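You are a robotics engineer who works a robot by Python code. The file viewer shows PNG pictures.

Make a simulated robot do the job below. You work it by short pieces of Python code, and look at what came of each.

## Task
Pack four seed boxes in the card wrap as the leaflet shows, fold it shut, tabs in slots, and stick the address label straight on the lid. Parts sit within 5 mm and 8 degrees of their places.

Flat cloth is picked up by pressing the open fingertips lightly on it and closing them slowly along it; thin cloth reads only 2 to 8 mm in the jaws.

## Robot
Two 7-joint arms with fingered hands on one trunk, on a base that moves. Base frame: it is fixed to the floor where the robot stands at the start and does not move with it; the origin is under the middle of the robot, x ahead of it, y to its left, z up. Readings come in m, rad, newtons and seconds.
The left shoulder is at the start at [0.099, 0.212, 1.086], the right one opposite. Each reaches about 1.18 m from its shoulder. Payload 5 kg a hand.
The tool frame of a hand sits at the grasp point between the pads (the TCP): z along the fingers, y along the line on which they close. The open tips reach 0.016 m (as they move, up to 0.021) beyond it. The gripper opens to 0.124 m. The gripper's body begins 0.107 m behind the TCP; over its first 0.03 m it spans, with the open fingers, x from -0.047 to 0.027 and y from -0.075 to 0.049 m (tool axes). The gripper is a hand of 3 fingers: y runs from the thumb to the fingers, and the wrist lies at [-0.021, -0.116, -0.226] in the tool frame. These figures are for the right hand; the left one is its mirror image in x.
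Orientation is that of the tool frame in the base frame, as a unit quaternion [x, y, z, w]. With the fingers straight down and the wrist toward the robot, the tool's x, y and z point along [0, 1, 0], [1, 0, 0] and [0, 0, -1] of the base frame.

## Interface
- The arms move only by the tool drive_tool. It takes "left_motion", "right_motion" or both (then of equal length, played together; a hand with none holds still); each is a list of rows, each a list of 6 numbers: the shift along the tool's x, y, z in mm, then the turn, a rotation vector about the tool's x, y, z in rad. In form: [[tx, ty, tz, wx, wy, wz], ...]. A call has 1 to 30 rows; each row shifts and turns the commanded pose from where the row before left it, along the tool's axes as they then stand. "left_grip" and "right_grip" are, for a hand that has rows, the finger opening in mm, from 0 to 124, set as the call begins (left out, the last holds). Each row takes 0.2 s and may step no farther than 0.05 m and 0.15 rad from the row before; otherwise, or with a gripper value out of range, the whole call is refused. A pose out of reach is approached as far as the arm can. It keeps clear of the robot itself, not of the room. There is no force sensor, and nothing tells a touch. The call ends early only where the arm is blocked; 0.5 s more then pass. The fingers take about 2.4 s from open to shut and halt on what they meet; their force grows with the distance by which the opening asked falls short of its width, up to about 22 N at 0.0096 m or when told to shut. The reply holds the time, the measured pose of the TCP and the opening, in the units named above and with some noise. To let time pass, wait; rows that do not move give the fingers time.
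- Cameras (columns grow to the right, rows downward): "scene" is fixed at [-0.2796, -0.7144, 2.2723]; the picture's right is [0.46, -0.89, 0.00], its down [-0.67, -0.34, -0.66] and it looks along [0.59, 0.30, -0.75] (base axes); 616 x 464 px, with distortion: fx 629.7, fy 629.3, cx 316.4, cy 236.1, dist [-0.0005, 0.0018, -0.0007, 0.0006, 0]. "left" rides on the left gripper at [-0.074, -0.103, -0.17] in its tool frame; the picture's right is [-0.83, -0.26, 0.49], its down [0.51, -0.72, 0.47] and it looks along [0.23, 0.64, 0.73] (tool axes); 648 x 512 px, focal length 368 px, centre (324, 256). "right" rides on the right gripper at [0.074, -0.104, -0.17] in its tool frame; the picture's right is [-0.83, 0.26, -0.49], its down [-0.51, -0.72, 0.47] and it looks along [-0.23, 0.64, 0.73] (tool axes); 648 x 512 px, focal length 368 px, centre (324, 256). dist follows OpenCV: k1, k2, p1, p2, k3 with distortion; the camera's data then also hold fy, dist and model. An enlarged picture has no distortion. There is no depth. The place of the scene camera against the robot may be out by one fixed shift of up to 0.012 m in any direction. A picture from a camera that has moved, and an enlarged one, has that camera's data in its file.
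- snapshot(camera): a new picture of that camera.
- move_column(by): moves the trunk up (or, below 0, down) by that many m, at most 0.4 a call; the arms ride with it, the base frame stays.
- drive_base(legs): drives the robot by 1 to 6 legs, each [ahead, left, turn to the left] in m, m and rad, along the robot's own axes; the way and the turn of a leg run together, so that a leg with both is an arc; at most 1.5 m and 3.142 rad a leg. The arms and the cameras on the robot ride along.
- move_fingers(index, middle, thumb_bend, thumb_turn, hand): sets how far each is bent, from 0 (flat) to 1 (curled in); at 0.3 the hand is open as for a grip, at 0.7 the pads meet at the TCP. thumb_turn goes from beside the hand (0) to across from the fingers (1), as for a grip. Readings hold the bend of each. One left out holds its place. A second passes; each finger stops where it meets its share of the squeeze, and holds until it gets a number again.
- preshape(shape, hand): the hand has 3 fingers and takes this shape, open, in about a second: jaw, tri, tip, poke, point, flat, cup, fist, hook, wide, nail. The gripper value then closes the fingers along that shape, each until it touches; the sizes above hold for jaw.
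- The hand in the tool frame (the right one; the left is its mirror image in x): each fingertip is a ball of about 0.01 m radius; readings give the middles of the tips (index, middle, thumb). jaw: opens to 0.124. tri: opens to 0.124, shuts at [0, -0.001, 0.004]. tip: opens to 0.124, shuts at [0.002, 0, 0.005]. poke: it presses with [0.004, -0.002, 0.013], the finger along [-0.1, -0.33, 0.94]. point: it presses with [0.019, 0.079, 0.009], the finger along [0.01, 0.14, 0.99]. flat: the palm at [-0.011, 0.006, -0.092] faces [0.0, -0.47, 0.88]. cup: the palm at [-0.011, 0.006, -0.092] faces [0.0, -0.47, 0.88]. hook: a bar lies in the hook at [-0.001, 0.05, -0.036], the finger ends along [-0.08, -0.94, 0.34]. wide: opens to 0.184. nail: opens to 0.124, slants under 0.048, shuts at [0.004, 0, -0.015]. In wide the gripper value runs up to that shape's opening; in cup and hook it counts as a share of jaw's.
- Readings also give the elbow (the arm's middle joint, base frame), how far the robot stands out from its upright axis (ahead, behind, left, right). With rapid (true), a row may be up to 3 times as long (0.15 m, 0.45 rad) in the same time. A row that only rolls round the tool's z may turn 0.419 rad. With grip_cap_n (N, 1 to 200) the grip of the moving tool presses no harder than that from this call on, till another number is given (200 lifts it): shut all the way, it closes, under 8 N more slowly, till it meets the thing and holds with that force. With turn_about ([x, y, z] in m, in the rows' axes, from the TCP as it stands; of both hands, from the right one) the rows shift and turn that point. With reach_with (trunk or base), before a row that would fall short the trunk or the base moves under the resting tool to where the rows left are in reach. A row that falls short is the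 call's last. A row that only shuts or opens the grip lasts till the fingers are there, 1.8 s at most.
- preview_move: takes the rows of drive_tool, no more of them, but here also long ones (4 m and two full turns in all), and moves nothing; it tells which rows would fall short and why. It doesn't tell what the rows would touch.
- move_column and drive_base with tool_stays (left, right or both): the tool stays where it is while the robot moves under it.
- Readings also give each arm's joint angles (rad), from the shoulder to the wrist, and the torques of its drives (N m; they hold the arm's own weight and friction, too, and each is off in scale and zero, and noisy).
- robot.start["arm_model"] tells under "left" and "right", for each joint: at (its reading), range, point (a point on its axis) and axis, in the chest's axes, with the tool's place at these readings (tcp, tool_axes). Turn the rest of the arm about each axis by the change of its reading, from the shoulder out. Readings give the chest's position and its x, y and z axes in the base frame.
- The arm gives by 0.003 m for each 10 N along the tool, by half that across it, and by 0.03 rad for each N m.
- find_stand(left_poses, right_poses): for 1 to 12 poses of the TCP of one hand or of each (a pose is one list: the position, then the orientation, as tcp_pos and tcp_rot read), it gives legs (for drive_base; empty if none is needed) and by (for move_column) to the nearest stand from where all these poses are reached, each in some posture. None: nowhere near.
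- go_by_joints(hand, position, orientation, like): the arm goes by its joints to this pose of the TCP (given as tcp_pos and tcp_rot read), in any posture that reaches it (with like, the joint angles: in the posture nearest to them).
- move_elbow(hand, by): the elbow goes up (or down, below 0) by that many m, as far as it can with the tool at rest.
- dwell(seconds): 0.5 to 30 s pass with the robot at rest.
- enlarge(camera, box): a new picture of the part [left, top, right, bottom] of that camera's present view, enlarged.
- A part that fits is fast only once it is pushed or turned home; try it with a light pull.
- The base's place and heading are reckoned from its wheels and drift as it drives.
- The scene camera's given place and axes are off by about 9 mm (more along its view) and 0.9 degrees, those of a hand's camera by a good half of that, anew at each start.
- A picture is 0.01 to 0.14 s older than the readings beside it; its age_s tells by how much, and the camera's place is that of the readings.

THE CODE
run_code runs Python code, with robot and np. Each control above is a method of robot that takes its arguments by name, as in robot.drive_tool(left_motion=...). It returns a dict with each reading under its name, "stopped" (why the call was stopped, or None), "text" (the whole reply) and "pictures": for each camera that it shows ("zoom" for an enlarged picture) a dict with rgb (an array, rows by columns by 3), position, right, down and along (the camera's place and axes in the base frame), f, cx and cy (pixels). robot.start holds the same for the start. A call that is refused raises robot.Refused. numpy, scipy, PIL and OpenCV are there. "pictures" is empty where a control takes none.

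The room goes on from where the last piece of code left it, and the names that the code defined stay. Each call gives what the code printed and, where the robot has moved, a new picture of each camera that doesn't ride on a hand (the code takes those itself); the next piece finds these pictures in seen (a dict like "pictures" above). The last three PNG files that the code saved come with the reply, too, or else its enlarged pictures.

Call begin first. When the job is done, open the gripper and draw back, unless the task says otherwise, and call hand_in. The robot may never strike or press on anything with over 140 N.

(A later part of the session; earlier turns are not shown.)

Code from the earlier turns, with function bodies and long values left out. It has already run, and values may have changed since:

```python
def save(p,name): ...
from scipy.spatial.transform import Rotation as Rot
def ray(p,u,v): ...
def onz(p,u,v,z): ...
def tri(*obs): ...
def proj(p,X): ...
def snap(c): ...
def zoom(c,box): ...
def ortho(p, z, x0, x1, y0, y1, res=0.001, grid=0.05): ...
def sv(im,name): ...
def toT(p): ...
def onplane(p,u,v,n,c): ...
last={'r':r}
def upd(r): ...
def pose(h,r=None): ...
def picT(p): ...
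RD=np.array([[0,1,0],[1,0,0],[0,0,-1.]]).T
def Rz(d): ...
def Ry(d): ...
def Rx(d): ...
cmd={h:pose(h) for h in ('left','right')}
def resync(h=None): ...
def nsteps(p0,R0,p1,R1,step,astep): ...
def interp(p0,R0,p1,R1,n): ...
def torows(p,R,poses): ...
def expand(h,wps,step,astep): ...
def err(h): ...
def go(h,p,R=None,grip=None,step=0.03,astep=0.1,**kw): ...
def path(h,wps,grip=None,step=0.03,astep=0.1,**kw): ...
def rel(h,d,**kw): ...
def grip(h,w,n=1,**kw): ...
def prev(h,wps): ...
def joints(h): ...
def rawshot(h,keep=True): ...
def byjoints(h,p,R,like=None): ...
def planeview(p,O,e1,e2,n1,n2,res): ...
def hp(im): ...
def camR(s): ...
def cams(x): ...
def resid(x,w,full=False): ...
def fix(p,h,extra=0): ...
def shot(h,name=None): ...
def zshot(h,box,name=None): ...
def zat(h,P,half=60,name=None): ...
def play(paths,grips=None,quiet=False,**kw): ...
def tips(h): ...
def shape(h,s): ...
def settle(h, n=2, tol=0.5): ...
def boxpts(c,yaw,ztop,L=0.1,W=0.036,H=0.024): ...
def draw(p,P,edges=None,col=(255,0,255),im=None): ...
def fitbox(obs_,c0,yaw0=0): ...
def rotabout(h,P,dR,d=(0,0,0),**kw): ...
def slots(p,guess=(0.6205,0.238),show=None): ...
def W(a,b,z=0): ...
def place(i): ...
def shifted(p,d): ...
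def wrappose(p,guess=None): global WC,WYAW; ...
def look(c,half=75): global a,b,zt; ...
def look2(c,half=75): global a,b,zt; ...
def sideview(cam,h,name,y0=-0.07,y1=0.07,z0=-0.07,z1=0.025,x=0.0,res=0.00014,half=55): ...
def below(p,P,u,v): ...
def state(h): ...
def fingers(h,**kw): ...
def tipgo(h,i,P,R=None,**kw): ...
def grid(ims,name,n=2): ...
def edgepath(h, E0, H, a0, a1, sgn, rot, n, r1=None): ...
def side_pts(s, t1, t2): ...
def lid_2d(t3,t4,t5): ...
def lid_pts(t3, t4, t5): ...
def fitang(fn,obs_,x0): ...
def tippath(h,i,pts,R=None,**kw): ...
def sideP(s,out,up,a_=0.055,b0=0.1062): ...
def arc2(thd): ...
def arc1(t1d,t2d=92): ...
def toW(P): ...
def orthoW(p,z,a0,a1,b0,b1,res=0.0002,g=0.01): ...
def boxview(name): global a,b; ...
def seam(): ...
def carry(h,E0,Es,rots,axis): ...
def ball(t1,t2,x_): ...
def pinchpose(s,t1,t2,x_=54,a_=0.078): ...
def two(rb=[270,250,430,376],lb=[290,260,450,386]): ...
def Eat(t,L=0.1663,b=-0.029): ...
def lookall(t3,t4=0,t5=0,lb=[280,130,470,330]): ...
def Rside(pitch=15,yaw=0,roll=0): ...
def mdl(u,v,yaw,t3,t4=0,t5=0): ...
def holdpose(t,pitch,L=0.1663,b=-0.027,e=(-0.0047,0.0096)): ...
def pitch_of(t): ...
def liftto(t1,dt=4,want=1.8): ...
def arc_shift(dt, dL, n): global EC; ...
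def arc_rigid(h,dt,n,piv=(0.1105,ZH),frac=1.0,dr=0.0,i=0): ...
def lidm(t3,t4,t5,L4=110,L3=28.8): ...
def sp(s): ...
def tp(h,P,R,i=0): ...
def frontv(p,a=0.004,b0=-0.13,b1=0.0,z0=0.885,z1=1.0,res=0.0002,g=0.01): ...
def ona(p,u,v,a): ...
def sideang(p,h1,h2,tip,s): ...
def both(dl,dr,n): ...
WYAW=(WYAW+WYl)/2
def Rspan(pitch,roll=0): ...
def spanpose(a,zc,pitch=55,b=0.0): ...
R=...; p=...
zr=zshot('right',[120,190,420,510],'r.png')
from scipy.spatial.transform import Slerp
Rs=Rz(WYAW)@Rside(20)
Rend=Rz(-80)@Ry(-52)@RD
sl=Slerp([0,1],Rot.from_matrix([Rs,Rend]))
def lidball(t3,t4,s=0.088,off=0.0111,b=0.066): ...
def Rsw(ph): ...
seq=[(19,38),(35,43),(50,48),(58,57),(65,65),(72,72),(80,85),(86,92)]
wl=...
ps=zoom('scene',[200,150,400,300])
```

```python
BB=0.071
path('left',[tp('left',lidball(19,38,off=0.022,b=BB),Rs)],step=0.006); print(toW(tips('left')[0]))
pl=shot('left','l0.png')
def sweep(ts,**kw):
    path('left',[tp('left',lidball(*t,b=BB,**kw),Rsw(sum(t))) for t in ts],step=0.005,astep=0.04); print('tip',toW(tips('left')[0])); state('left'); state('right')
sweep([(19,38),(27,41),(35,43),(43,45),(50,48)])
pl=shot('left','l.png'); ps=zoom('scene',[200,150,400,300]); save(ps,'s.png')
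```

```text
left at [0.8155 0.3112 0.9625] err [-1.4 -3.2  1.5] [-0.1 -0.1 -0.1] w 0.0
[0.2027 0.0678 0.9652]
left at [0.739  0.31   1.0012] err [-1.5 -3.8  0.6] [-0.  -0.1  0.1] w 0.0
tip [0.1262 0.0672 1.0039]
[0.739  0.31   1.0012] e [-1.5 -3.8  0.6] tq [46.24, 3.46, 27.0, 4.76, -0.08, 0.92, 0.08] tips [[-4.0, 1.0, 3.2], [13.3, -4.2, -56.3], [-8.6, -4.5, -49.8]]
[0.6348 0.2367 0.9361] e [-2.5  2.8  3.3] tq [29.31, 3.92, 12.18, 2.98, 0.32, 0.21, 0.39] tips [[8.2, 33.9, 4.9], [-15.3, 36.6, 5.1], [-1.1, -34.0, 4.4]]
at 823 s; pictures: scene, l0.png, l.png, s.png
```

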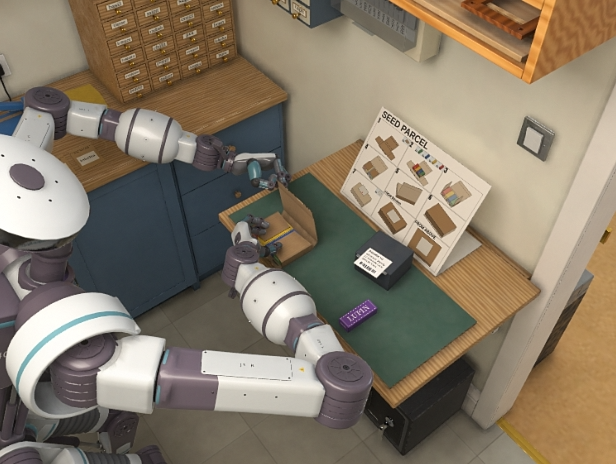

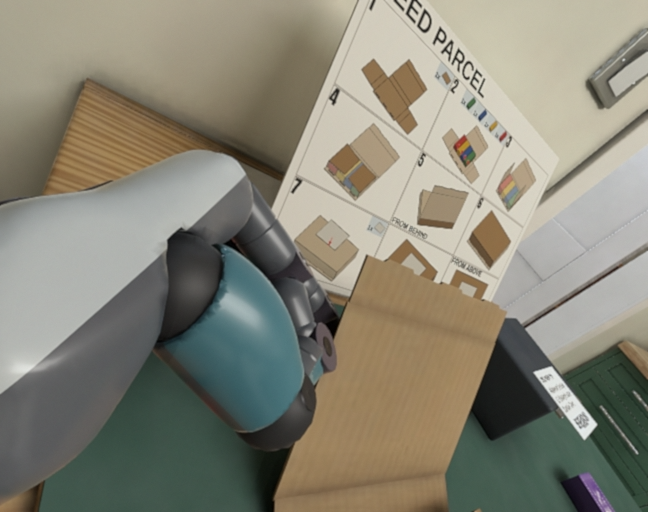

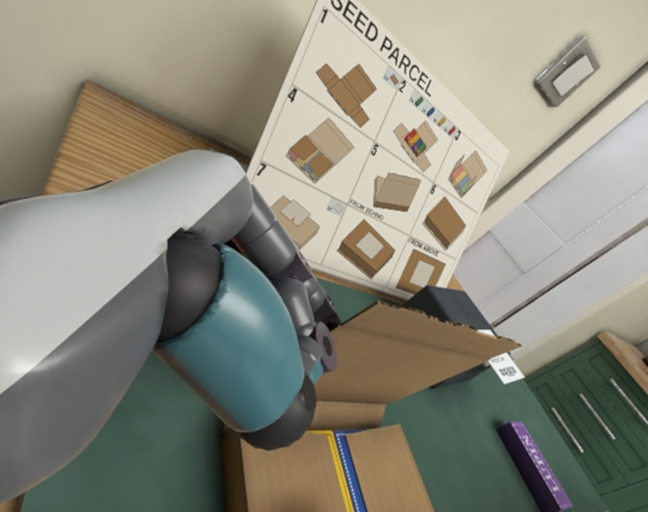

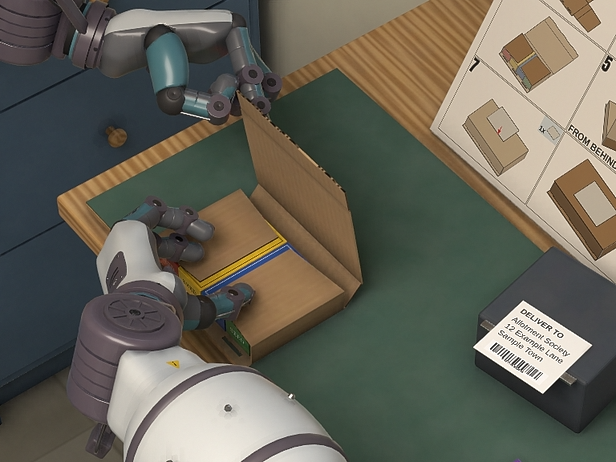

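```python
sweep([(54,52),(58,57),(62,61),(65,65)])
pl=shot('left','l.png'); ps=zoom('scene',[200,150,400,300]); save(ps,'s.png'); pr=shot('right','r.png')
```

```text
left at [0.6898 0.3099 0.9915] err [-0.  -3.8  0.2] [ 0.2 -0.1 -0.1] w 0.0
tip [0.0761 0.0648 0.9936]
[0.6898 0.3099 0.9915] e [-0.  -3.8  0.2] tq [41.25, 10.09, 25.13, 7.3, 0.32, 0.78, 0.27] tips [[-4.3, 3.1, 5.2], [13.3, -4.2, -56.3], [-8.1, -4.9, -50.2]]
[0.635  0.2367 0.9361] e [-2.4  2.8  3.3] tq [29.15, 3.66, 12.14, 3.11, 0.34, 0.17, 0.39] tips [[8.2, 33.9, 4.9], [-15.3, 36.6, 5.1], [-1.1, -34.0, 4.4]]
at 827 s; pictures: scene, l.png, s.png, r.png
```

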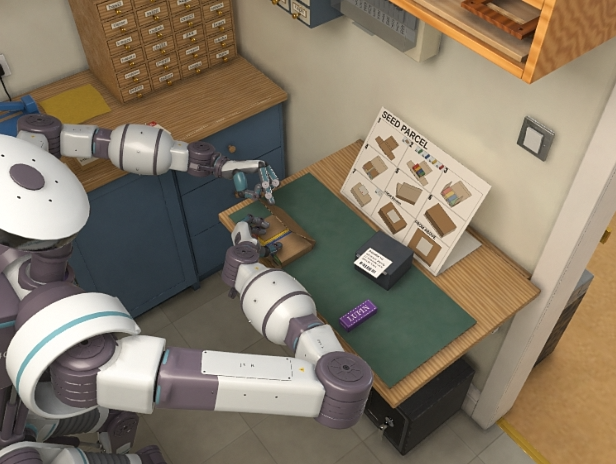

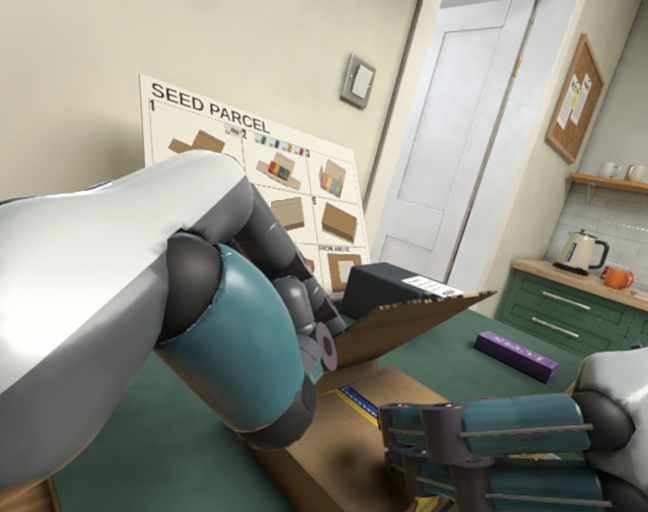

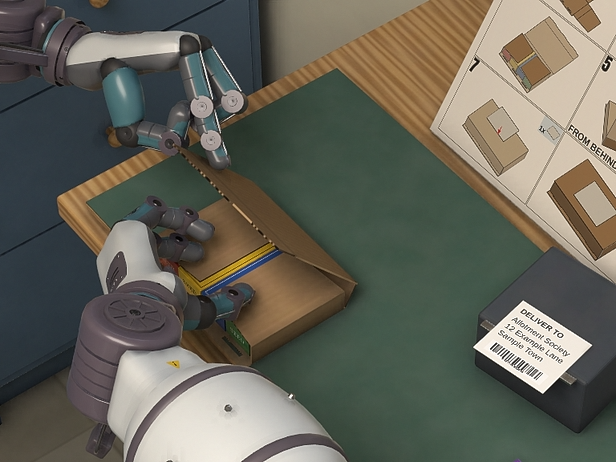

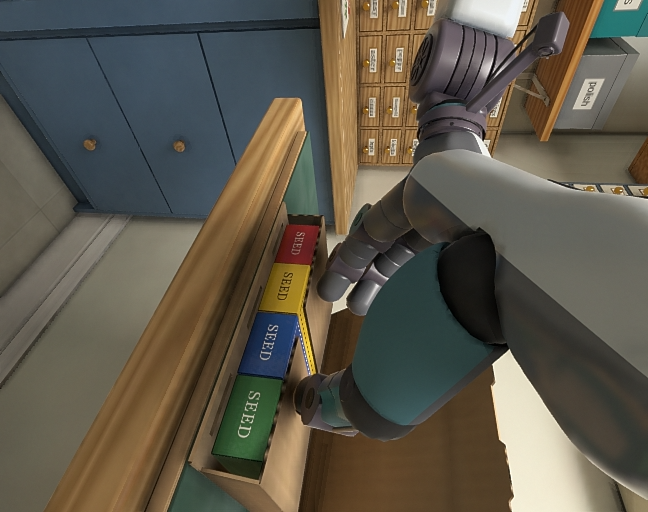

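```python
def onb(p,u,v,b):
    o,d=ray(p,u,v); o=toW(o); d=Rz(-WYAW)@d; return o+d*(b-o[1])/d[1]
def szoom(box,name=None):
    p=picT(zoom('scene',box))
    if name: save(p,name)
    return p
ps=szoom([270,215,335,275],'s.png')
```

```text
at 827 s; pictures: s.png
```

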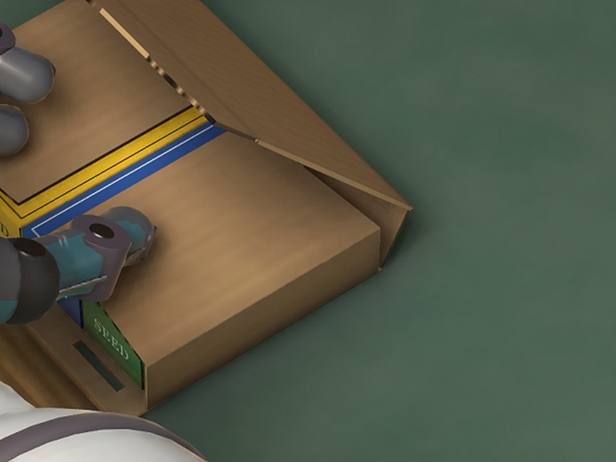

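```python
def sfix(p,uv,P):
    o,d=ray(p,*uv); q=dict(p); e=(P-o)-d*((P-o)@d); q['position']=p['position']+e; return q,e
q,SE_=sfix(ps,(146,411),W(0.0025,-0.0812,0.8925)); print(SE_)
pts=[onb(q,*uv,-0.0812) for uv in [(382,269),(412,208),(257,141),(212,123),(380,229),(146,366)]]
print(np.array(pts))
for i in range(3):
    d=pts[i+1]-pts[i]; print(np.degrees(np.arctan2(d[2],d[0])),np.linalg.norm(d))
```

```text
[-0.0245  0.0043 -0.0079]
[[ 0.1115 -0.0812  0.8912]
 [ 0.1258 -0.0812  0.9154]
 [ 0.0564 -0.0812  1.0012]
 [ 0.0376 -0.0812  1.0237]
 [ 0.1108 -0.0812  0.9145]
 [ 0.0038 -0.0812  0.9173]]
59.44268972244903 0.028107268775166484
128.9741724378474 0.11032387040293991
129.9096652047174 0.02936583011049241
at 827 s; pictures: none, as the robot has not moved
```

```python
sweep([(67,70),(69,76)])
pl=shot('left','l.png'); ps=szoom([225,175,345,275],'s.png')
```

```text
left at [0.6701 0.3122 0.9778] err [-0.  -3.8  0.3] [-0.2 -0.1 -0. ] w 0.0
tip [0.0565 0.0668 0.9802]
[0.6701 0.3122 0.9778] e [-0.  -3.8  0.3] tq [40.79, 11.88, 26.22, 7.24, 0.52, 0.92, 0.41] tips [[-3.8, 4.7, 5.1], [13.3, -4.2, -56.3], [-7.9, -4.3, -50.2]]
[0.635  0.2367 0.9361] e [-2.4  2.8  3.3] tq [29.15, 3.6, 12.06, 2.74, 0.32, 0.32, 0.4] tips [[8.2, 33.9, 4.9], [-15.3, 36.6, 5.1], [-1.1, -34.0, 4.4]]
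at 830 s; pictures: scene, l.png, s.png
```

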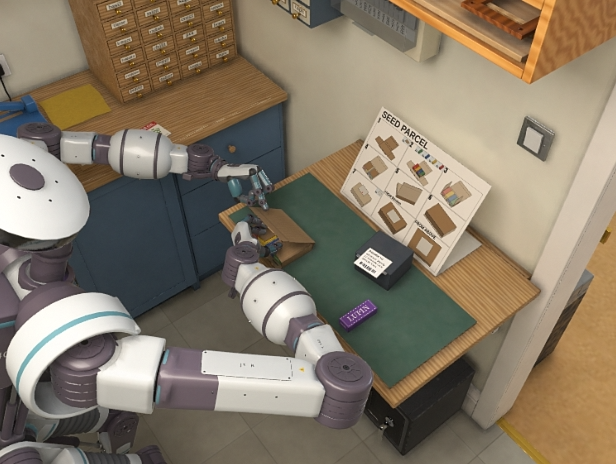

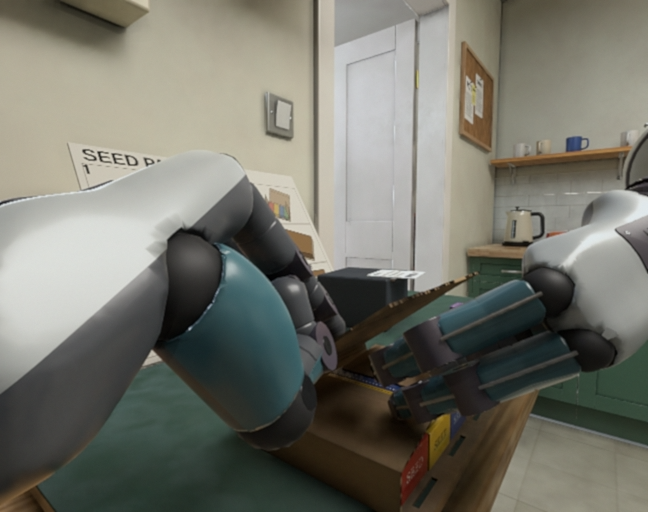

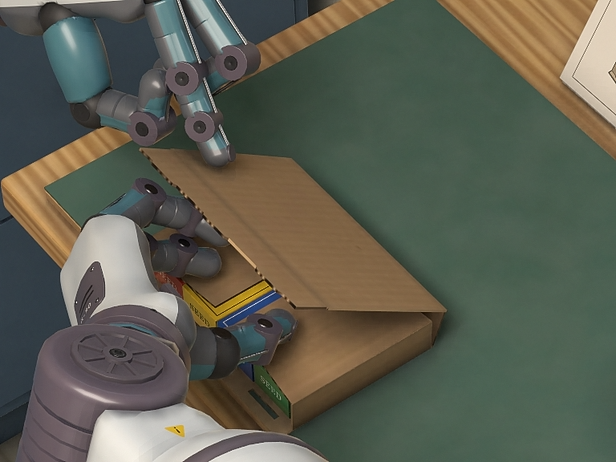

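```python
p,R=cmd['right']
path('right',[(p+[-0.002,0,0.006],R),(p+[-0.012,0,0.012],R),(p+[-0.03,0,0.016],R),(p+[-0.07,0,0.022],R)],step=0.003)
state('left')
pl=shot('left','l.png'); ps=szoom([225,175,345,275],'s.png'); pr=shot('right','r.png')
```

```text
right at [0.5662 0.2379 0.9543] err [-1.1  4.  -0.5] [ 0.1  0.2 -0. ] w 0.0489
[0.6711 0.3132 0.9775] e [ 1.  -2.8  0. ] tq [41.83, 11.97, 25.01, 8.03, 0.42, 0.76, 0.29] tips [[-4.1, 3.6, 4.5], [13.3, -4.2, -56.3], [-7.9, -4.3, -50.2]]
at 836 s; pictures: scene, l.png, s.png, r.png
```

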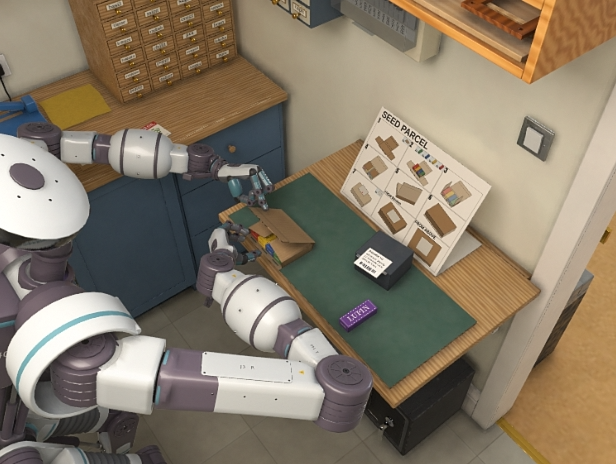

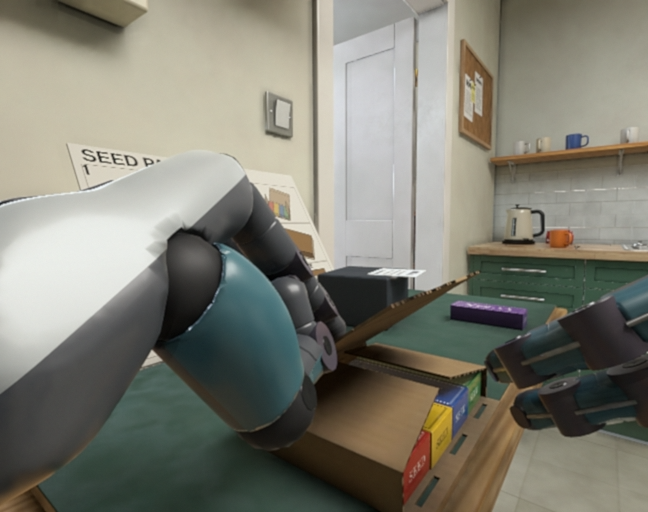

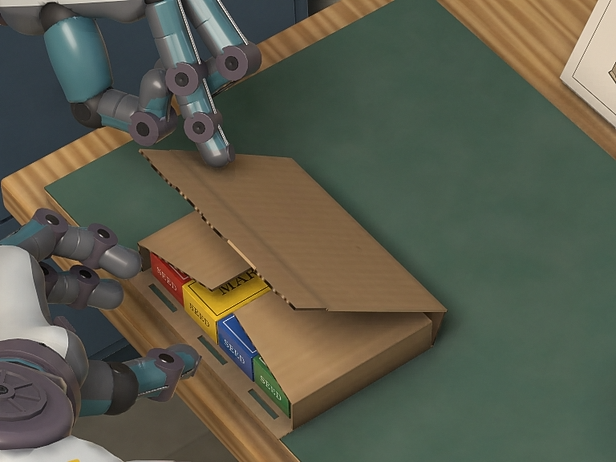

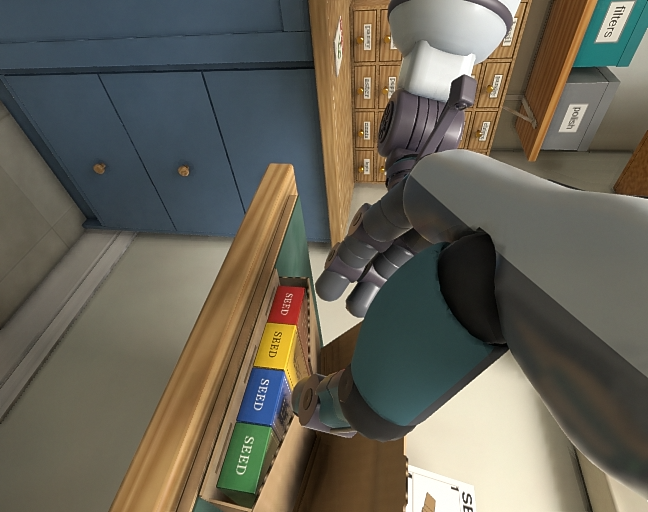

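```python
rel('right',[-0.02,0,0.0],step=0.01,quiet=True)
sweep([(73,81),(78,86),(83,90)])
pl=shot('left','l.png'); ps=szoom([235,200,335,280],'s.png'); zr=zat('right',W(0.0,0,0.91),140); sv(frontv(zr,b0=-0.1,b1=0.1,z0=0.88,z1=0.95,res=0.00025),'f.png')
```

```text
left at [0.6456 0.3107 0.9419] err [ 0.9 -4.4 -0.7] [-0.   0.1  0. ] w 0.0
tip [0.0289 0.0666 0.9421]
[0.6456 0.3107 0.9419] e [ 0.9 -4.4 -0.7] tq [38.8, 14.05, 24.97, 8.31, 0.87, 0.74, 0.35] tips [[-4.1, 3.6, 4.5], [13.3, -4.2, -56.3], [-7.9, -4.3, -50.2]]
[0.5477 0.2387 0.9534] e [ 0.4  4.8 -1.4] tq [29.47, 3.85, 13.84, 5.65, -0.9, 0.63, 0.3] tips [[9.1, 33.1, 5.7], [-15.9, 35.3, 4.9], [-0.3, -36.4, 4.0]]
at 841 s; pictures: scene, l.png, s.png, f.png
```

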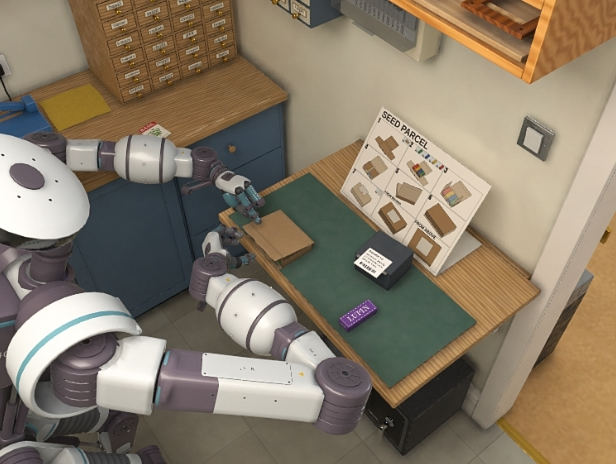

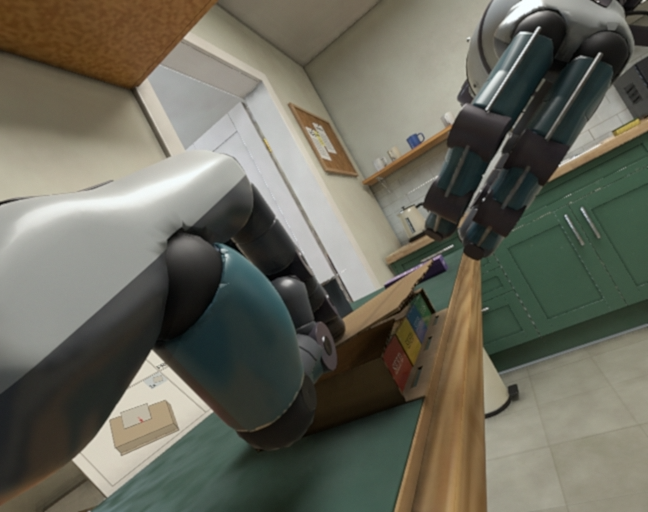

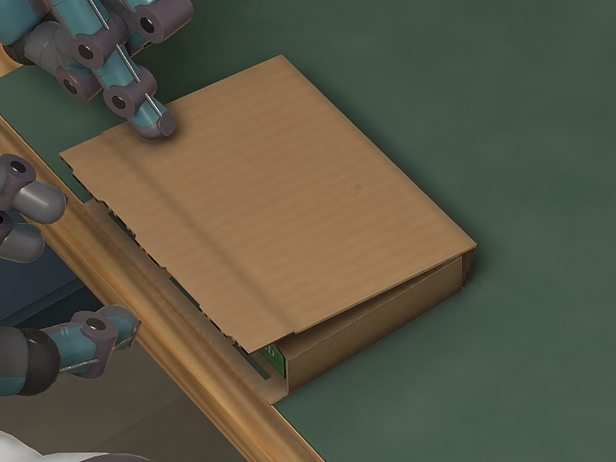

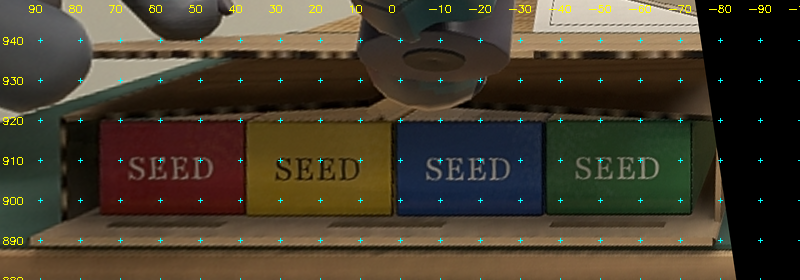

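```python
q,SE_=sfix(ps,(287,393),W(0.0025,-0.0812,0.8925)); print(SE_)
pts=[onb(q,*uv,-0.0812) for uv in [(464,288),(477,246),(296,332),(249,351),(462,256),(287,361)]]
print(np.array(pts))
for i in range(3):
    d=pts[i+1]-pts[i]; print(np.degrees(np.arctan2(d[2],d[0])),np.linalg.norm(d))
zl=zshot('left',[330,260,460,420],'l.png')
```

```text
[-0.0246  0.0037 -0.0084]
[[ 0.1116 -0.0812  0.8901]
 [ 0.1199 -0.0812  0.9158]
 [ 0.0099 -0.0812  0.933 ]
 [-0.0173 -0.0812  0.9397]
 [ 0.1105 -0.0812  0.9152]
 [ 0.0037 -0.0812  0.916 ]]
72.06761395801735 0.02704232088961296
171.11358651322513 0.11130350217630565
166.28835139813802 0.028038593379804373
at 841 s; pictures: l.png
```

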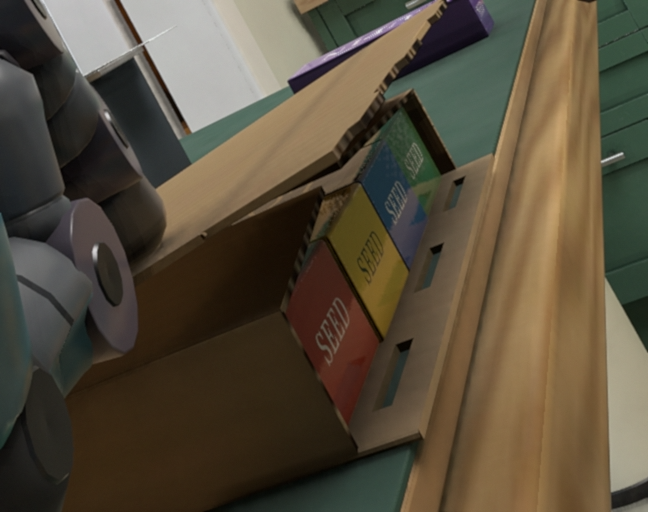

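```python
RDw=Rz(WYAW)@RD
wr=[(W(-0.07,-0.03,1.02),cmd['right'][1]),(W(0.0,-0.035,1.04),Rz(40)@Ry(-10)@RD),(W(0.058,-0.024,1.01),RDw)]
print(prev('right',wr+[(W(0.058,-0.024,0.908),RDw)]))
path('right',wr,grip=112,step=0.02); joints('right')
go('right',W(0.058,-0.024,0.975),step=0.008); upd(robot.dwell(seconds=1))
print(last['r']['right_fingertips'])
sideview('left','right','sv.png',y0=-0.10,y1=0.10,z0=-0.10,z1=0.025,res=0.00025,half=150)
pl=shot('left','l.png'); pr=shot('right','r.png')
```

```text
every row is in reach
right fingertips at the last pose, as now bent (base frame): [[0.737, -0.083, 0.903], [0.728, -0.106, 0.903], [0.669, -0.063, 0.904]]
right at [0.6741 0.217  1.0085] err [ 1.6  3.1 -1.5] [ 0.3  0.1 -0.1] w 0.1139
right [1.859, 0.506, -1.433, 1.981, 0.824, -1.597, 1.429] elbow [ 0.4833 -0.2373  1.1923]
right at [0.6712 0.2182 0.9745] err [-1.3  4.3 -0.5] [0.3 0.1 0. ] w 0.1139
[[0.009, 0.0645, 0.0048], [-0.0147, 0.0655, 0.0051], [0.0002, -0.066, 0.0039]]
cam dir in tool [ 0.2812 -0.1361  0.0065] [[0.009, 0.0645, 0.0048], [-0.0147, 0.0655, 0.0051], [0.0002, -0.066, 0.0039]]
at 849 s; pictures: scene, sv.png, l.png, r.png
```

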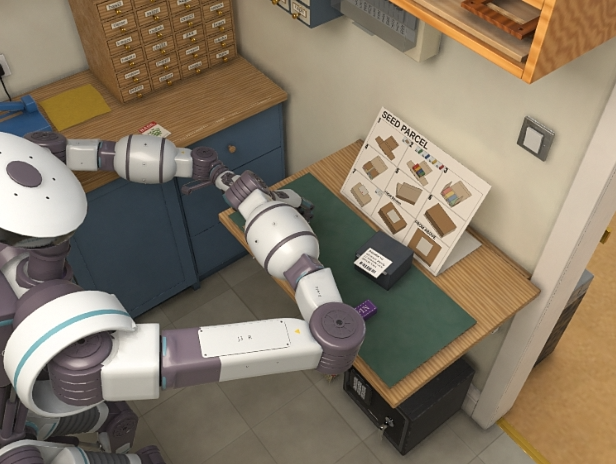

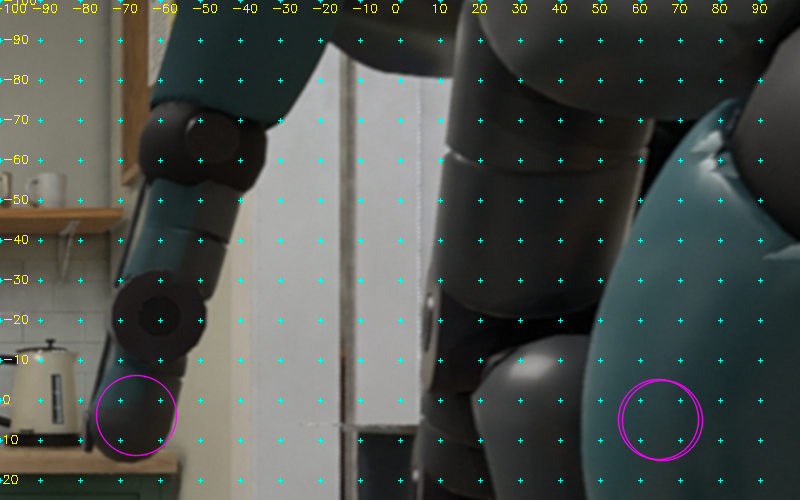

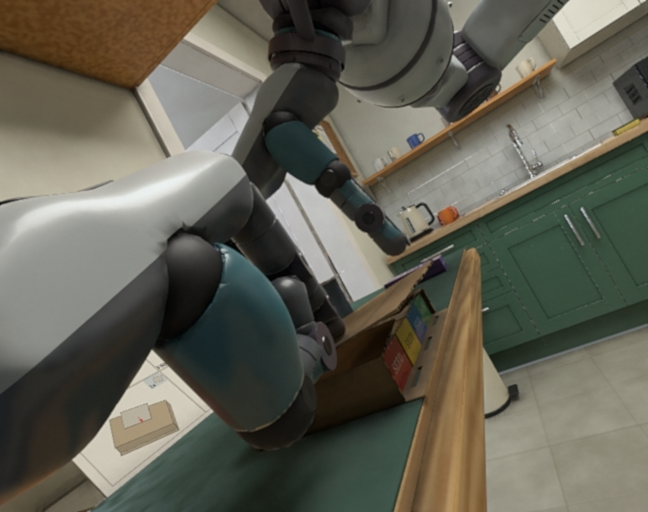

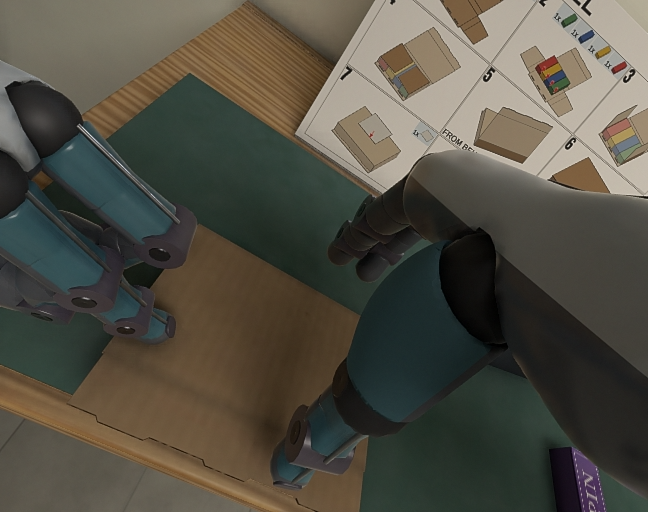

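```python
grip('right',93,n=5,quiet=True); upd(robot.dwell(seconds=1.5))
def holdp(af,zf,zt,b=-0.011):
    # fingers' ball centres at (af,zf); thumb ball centre at height zt
    T=np.array(last['r']['right_fingertips']); F=(T[0]+T[1])/2; d=F-T[2]
    L=np.hypot(d[1],d[2]); tilt=np.degrees(np.arcsin((zt-zf)/L))-np.degrees(np.arctan2(d[2],d[1]))
    R=Rz(WYAW)@Ry(tilt)@RD
    return W(af,b-0.003,zf)-R@F,R
def rt(): print('Rtips',[np.round(toW(t),4) for t in tips('right')])
p,R=holdp(0.134,0.945,0.974); go('right',p,R,step=0.008,astep=0.05); rt()
p,R=holdp(0.134,0.917,0.946); go('right',p,R,step=0.004); rt()
pl=shot('left','l.png'); ps=szoom([235,190,345,280],'s.png'); pr=shot('right','r.png')
```

```text
right at [0.6971 0.2303 0.9625] err [ 1.1  3.8 -1.1] [0.1 0.2 0.1] w 0.0926
Rtips [array([0.1353, 0.0015, 0.944 ]), array([ 0.1349, -0.0217,  0.9436]), array([ 0.0252, -0.0076,  0.9731])]
right at [0.6958 0.2296 0.9355] err [-0.2  3.1 -0.1] [0.1 0.  0.1] w 0.0926
Rtips [array([0.1341, 0.0008, 0.9171]), array([ 0.1336, -0.0224,  0.9167]), array([ 0.0239, -0.0083,  0.9459])]
at 855 s; pictures: scene, l.png, s.png, r.png
```

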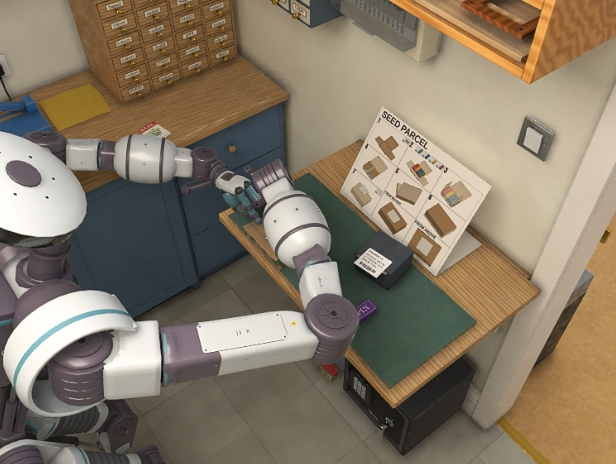

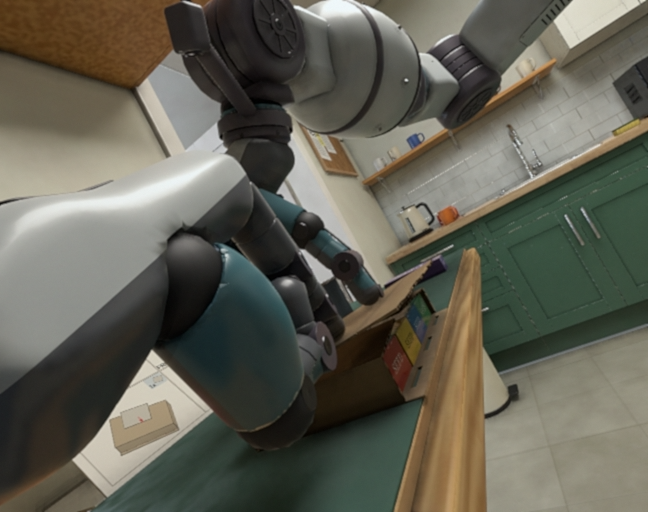

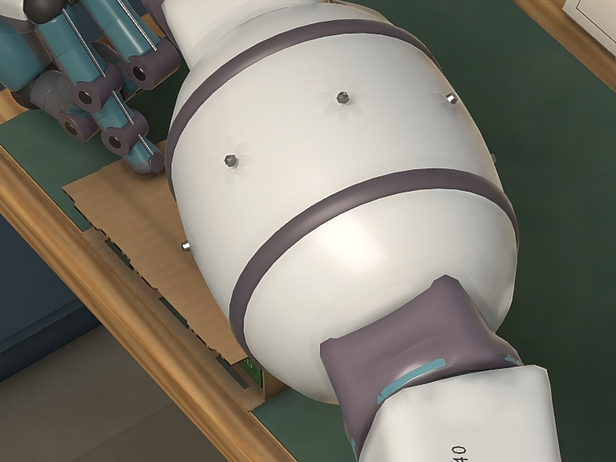

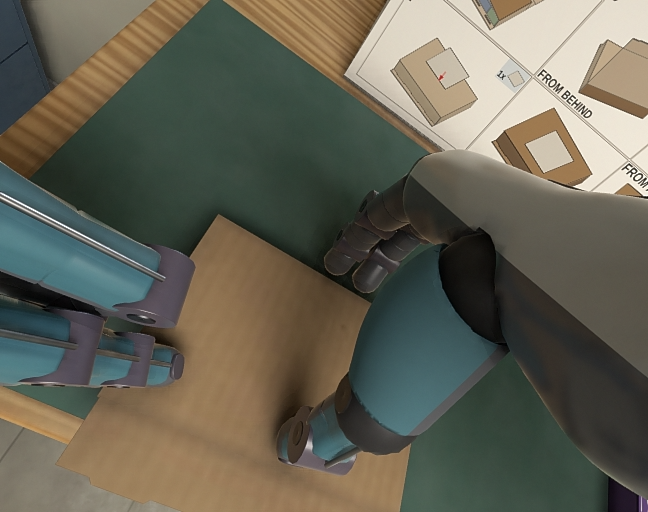

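```python
z0=zshot('left',[330,260,460,420],'l0.png')
p,R=holdp(0.128,0.9165,0.941); go('right',p,R,step=0.0015,quiet=True); rt()
p,R=holdp(0.1225,0.916,0.936); go('right',p,R,step=0.0015); rt(); state('right'); state('left')
z1=zshot('left',[330,260,460,420],'l.png'); pr=shot('right','r.png')
```

```text
Rtips [array([0.1284, 0.0012, 0.9143]), array([ 0.1279, -0.022 ,  0.9138]), array([ 0.0183, -0.0078,  0.9385])]
right at [0.6827 0.2305 0.9309] err [-0.4  4.1  0.6] [0.1 0.2 0. ] w 0.0928
Rtips [array([0.1223, 0.0018, 0.9166]), array([ 0.1233, -0.0229,  0.9167]), array([ 0.0114, -0.0075,  0.9368])]
[0.6827 0.2305 0.9309] e [-0.4  4.1  0.6] tq [40.16, 1.57, 17.39, 2.92, -0.43, 0.47, 0.22] tips [[9.2, 55.6, 4.8], [-15.5, 56.5, 4.5], [0.0, -57.1, 4.0]]
[0.6457 0.3106 0.9417] e [ 0.9 -4.5 -0.9] tq [40.51, 12.97, 26.2, 8.04, 0.97, 0.69, 0.23] tips [[-3.9, 1.1, 4.2], [13.3, -4.2, -56.3], [-7.9, -4.3, -50.2]]
at 858 s; pictures: scene, l0.png, l.png, r.png
```

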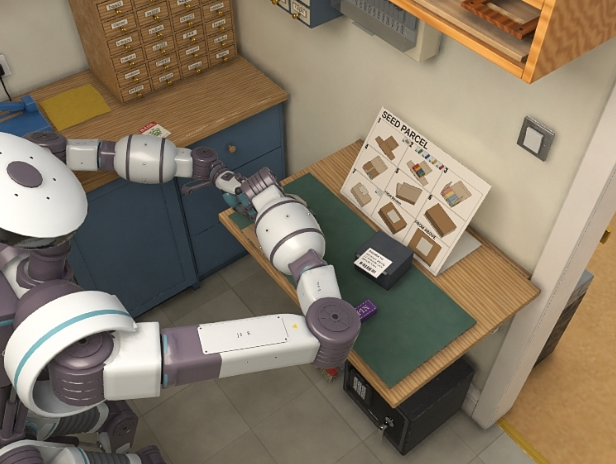

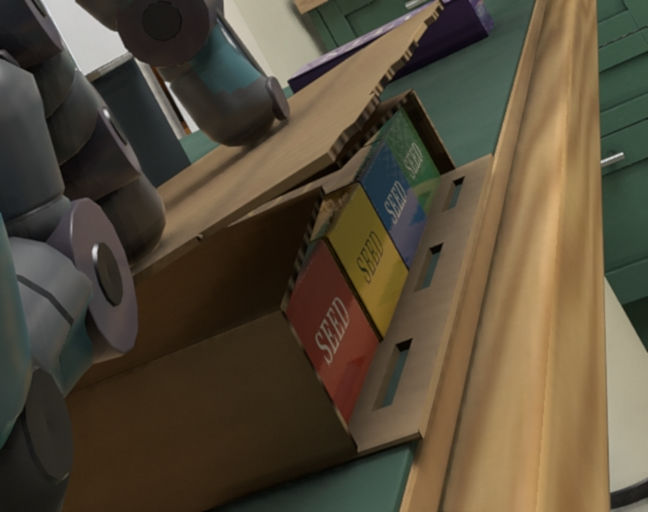

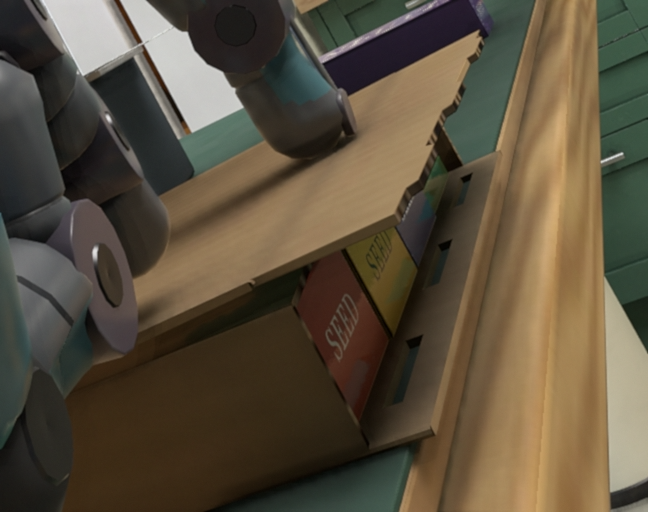

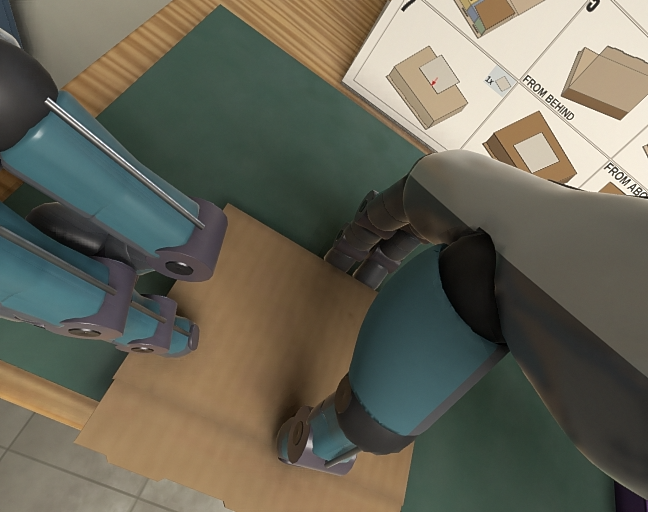

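```python
for nm,zz,pp in (('before',z0,[(424,435),(356,452),(283,313),(202,238),(332,158)]),('now',z1,[(436,430),(367,447),(293,306),(252,284),(398,217)])):
    print(nm); print(np.array([onb(zz,*uv,0.0812) for uv in pp]))
```

```text
before
[[-0.0115  0.0812  0.8916]
 [ 0.0003  0.0812  0.8924]
 [-0.0001  0.0812  0.9177]
 [ 0.0064  0.0812  0.9342]
 [-0.0202  0.0812  0.9374]]
now
[[-0.0136  0.0812  0.8916]
 [-0.0018  0.0812  0.8925]
 [-0.0021  0.0812  0.918 ]
 [ 0.0025  0.0812  0.9238]
 [-0.0249  0.0812  0.9247]]
at 858 s; pictures: none, as the robot has not moved
```

```python
Rq=Rz(-20)@Ry(-55)@RD
wl=[tp('left',W(0.02,0.10,0.965),Rend),tp('left',W(-0.04,0.09,0.97),Rz(-55)@Ry(-53)@RD),tp('left',W(-0.045,0.02,0.96),Rq),tp('left',W(-0.016,0.005,0.948),Rq)]
print(prev('left',wl+[tp('left',W(-0.016,0.005,0.92),Rq),tp('left',W(-0.006,0.005,0.906),Rq)]))
path('left',wl[:3],step=0.012,astep=0.06); joints('left')
path('left',wl[3:],step=0.005); print(toW(tips('left')[0])); rt()
pl=shot('left','l.png'); pr=shot('right','r.png')
```

```text
every row is in reach
left fingertips at the last pose, as now bent (base frame): [[0.652, -0.033, 0.905], [0.627, 0.016, 0.936], [0.616, -0.003, 0.932]]
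left at [0.5644 0.2574 0.9608] err [-2.3 -4.8 -0.7] [-0.  -0.4 -0.1] w 0.0
left [0.271, 0.518, -0.346, 2.398, -0.229, -0.478, 0.616] elbow [-0.0048  0.6031  0.839 ]
left at [0.595  0.2428 0.9488] err [-0.8 -4.6 -0.7] [ 0.  -0.5  0. ] w 0.0
[-0.0168  0.0004  0.9473]
Rtips [array([0.123 , 0.0017, 0.9147]), array([ 0.1237, -0.0222,  0.9148]), array([ 0.0115, -0.0076,  0.9355])]
at 865 s; pictures: scene, l.png, r.png
```

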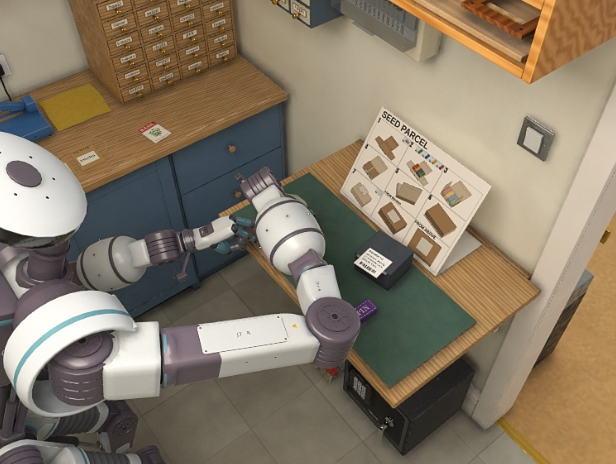

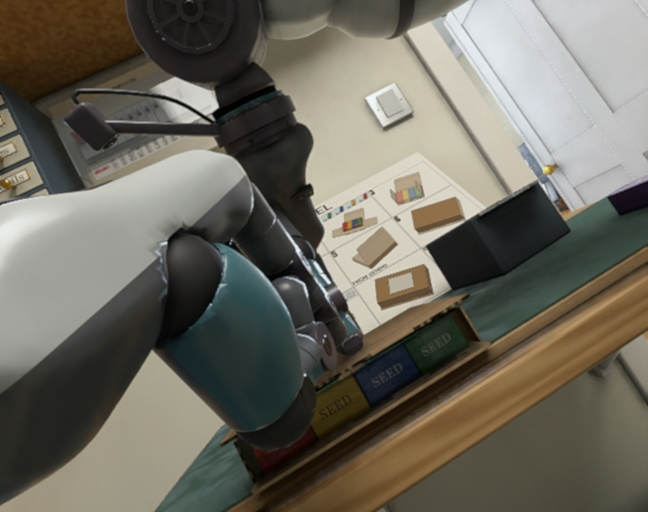

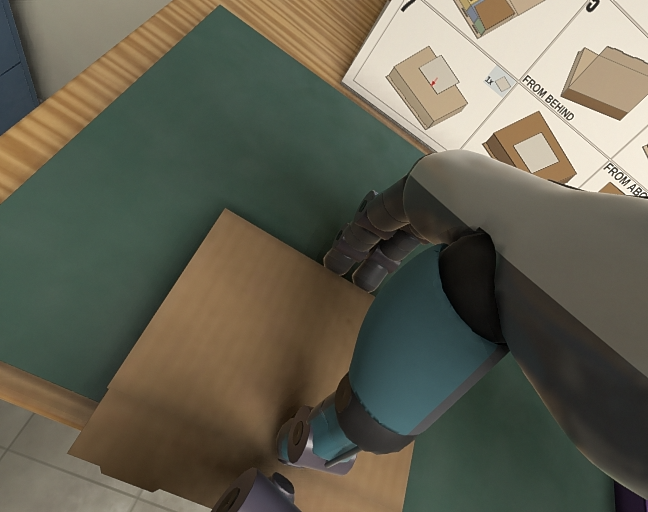

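```python
print('h4L',toW(onz(pr,225,208,0.922)),'h4 mid',toW(onz(pr,371,295,0.922)),'h5L',toW(onz(pr,108,389,0.9245)),'endL',toW(onz(pr,69,453,0.925)))
zl=zshot('left',[370,270,510,380],'l.png')
sv(frontv(pl,a=-0.0105,b0=-0.1,b1=0.1,z0=0.88,z1=0.95,res=0.00025),'f.png')
```

```text
h4L [0.108  0.0802 0.922 ] h4 mid [ 0.1077 -0.0284  0.922 ] h5L [-0.0029  0.0796  0.9245] endL [-0.0289  0.0787  0.925 ]
at 865 s; pictures: l.png, f.png
```

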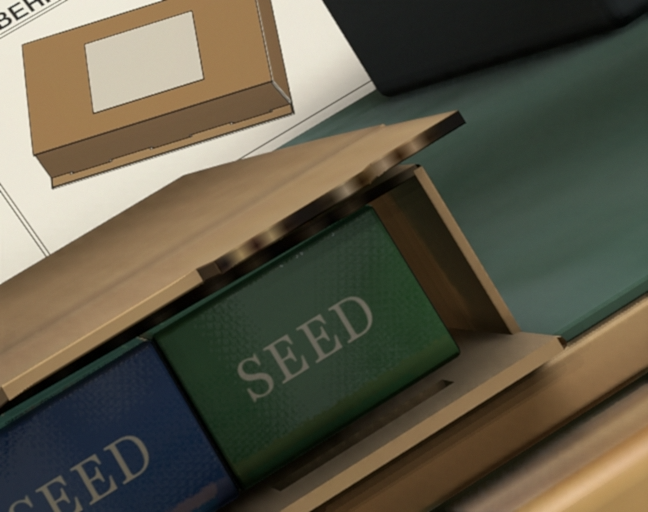

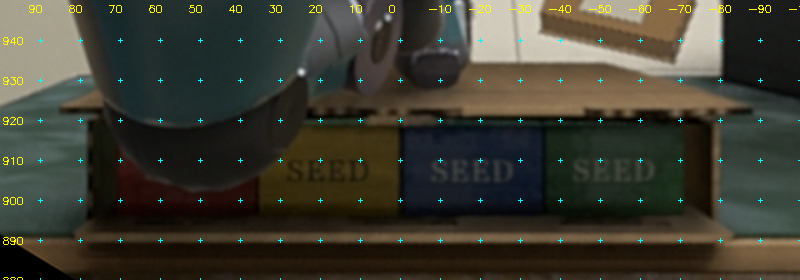

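```python
def lq(pts,step=0.002):
    path('left',[tp('left',W(a,0.005,z),Rq) for a,z in pts],step=step,quiet=True); print('Ltip',toW(tips('left')[0]),np.round(np.array(last['r']['left_fingertips'][0])*1000,1),'e',np.round(err('left')[0],1)); rt()
lq([(-0.016,0.936),(-0.0185,0.928),(-0.0195,0.921)])
zl=zshot('left',[330,240,530,400],'l0.png')
lq([(-0.0185,0.915),(-0.016,0.911)])
zl=zshot('left',[330,230,530,390],'l.png'); pr=shot('right','r.png')
```

```text
Ltip [-0.0216  0.0003  0.9242] [-4.9  2.1  3.8] e [-2.  -3.6  2.1]
Rtips [array([0.1227, 0.0017, 0.9147]), array([ 0.1234, -0.0222,  0.9148]), array([ 0.0119, -0.0074,  0.9345])]
left err [-5.2529 -4.9765 10.5406] [-0.3224 -1.4728 -0.3228]
left [0.283, 0.447, -0.361, 2.274, -0.269, -0.367, 0.597] elbow [-0.0033  0.5687  0.8255]
Traceback (most recent call last):
  File "code175", line 5, in <module>
    lq([(-0.0185,0.915),(-0.016,0.911)])
    ~~^^^^^^^^^^^^^^^^^^^^^^^^^^^^^^^^^^
  File "code175", line 2, in lq
    path('left',[tp('left',W(a,0.005,z),Rq) for a,z in pts],step=step,quiet=True); print('Ltip',toW(tips('left')[0]),np.round(np.array(last['r']['left_fingertips'][0])*1000,1),'e',np.round(err('left')[0],1)); rt()
    ~~~~^^^^^^^^^^^^^^^^^^^^^^^^^^^^^^^^^^^^^^^^^^^^^^^^^^^^^^^^^^^^^^^^^^^^^^^^^
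  File "code9", line 45, in path
    return play({h:expand(h,wps,step,astep)},{h:grip},**kw)
  File "code20", line 17, in play
    raise RuntimeError('stopped or off')
RuntimeError: stopped or off
at 871 s; pictures: scene, l0.png
```

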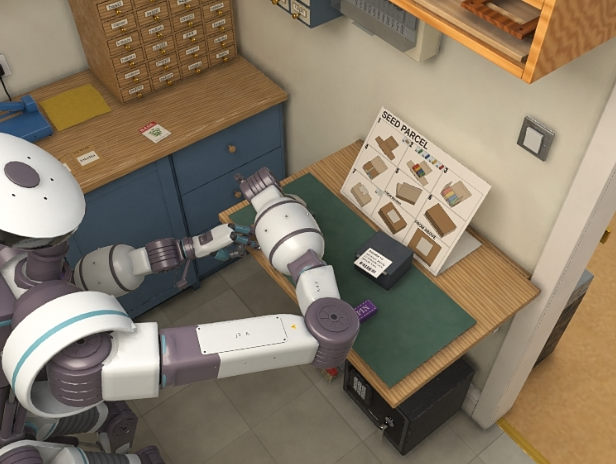

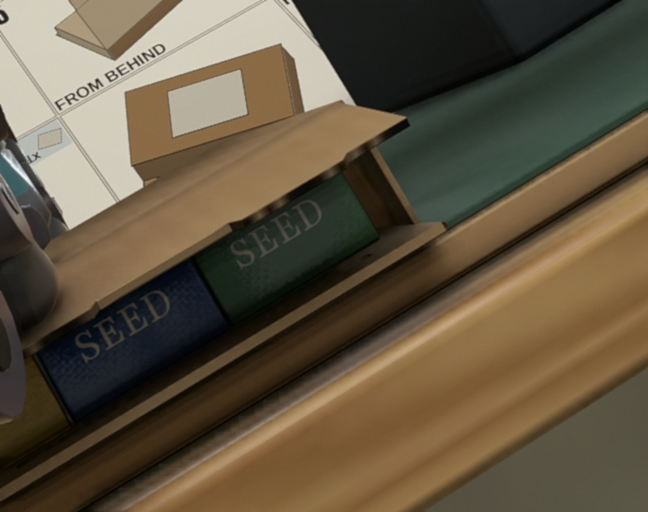

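```python
print(last['r']['stopped']); print(last['r']['text'][:1500])
state('left'); state('right'); print(toW(tips('left')[0])); rt()
pl=shot('left','l0.png'); zl=zshot('left',[330,230,530,390],'l.png'); pr=shot('right','r.png')
```

```text
None
time: 870.5
left_tcp_pos: [0.6385, -0.0212, 0.922]
left_tcp_rot: [0.813, 0.339, 0.184, 0.436]
left_gripper_width: 0.0
left_shape: poke
left_bend: [0.7, 0.93, 1.0, 1.0]
left_fingertips: [[-0.0041, 0.0054, 0.0053], [0.0133, -0.0042, -0.0563], [-0.0087, -0.0038, -0.0508]]
left_joint angles: [0.283, 0.447, -0.361, 2.274, -0.269, -0.367, 0.597]
left_joint torques: [1.46, 8.09, 7.57, 4.23, -0.27, -1.51, -0.09]
left_elbow: [0.231, 0.5197, 0.8255]
right_tcp_pos: [0.7151, -0.0696, 0.9308]
right_tcp_rot: [0.836, 0.543, -0.045, -0.072]
right_gripper_width: 0.0921
right_shape: jaw
right_bend: [0.4, 0.4, 0.4, 0.99]
right_fingertips: [[0.0092, 0.056, 0.0054], [-0.0147, 0.0567, 0.0051], [0.0002, -0.0565, 0.0046]]
right_joint angles: [1.766, 0.454, -1.47, 1.815, 0.895, -1.513, 1.363]
right_joint torques: [40.65, 0.99, 17.29, 2.49, -0.54, 0.59, 0.21]
right_elbow: [0.3513, -0.3956, 1.1596]
left joints allow a turn about the tool's z of: [2.094, -0.524]
trunk travel left (down, up): [-0.455, 0.108]
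robot x, y, heading: [0.0454, 0.1611, -0.399]
stands out: [0.804, 0.26, 0.493, 0.463]
chest position: [0.0859, 0.1407, 1.2712]
chest axes: [[0.8334, -0.3561, -0.4227], [0.393, 0.9196, 0.0002], [0.3886, -0.1663, 0.9063]]
[0.5907 0.2434 0.922 ] e [0. 0. 0.] tq [1.46, 8.09, 7.57, 4.23, -0.27, -1.51, -0.09] tips [[-4.1, 5.4, 5.3], [13.3, -4.2, -56.3], [-8.7, -3.8, -50.8]]
[0.6804 0.2308 0.9308] e [-2.8  4.5  0.5] tq [40.65, 0.99, 17.29, 2.49, -0.54, 0.59, 0.21] tips [[9.2, 56.0, 5.4], [-14.7, 56.7, 5.1], [0.2, -56.5, 4.6]]
[-0.0182 -0.0003  0.9236]
Rtips [array([0.1203, 0.002 , 0.916 ]), array([ 0.121 , -0.0219,  0.9161]), array([ 0.0095, -0.0068,  0.9358])]
at 871 s; pictures: l0.png, l.png, r.png
```

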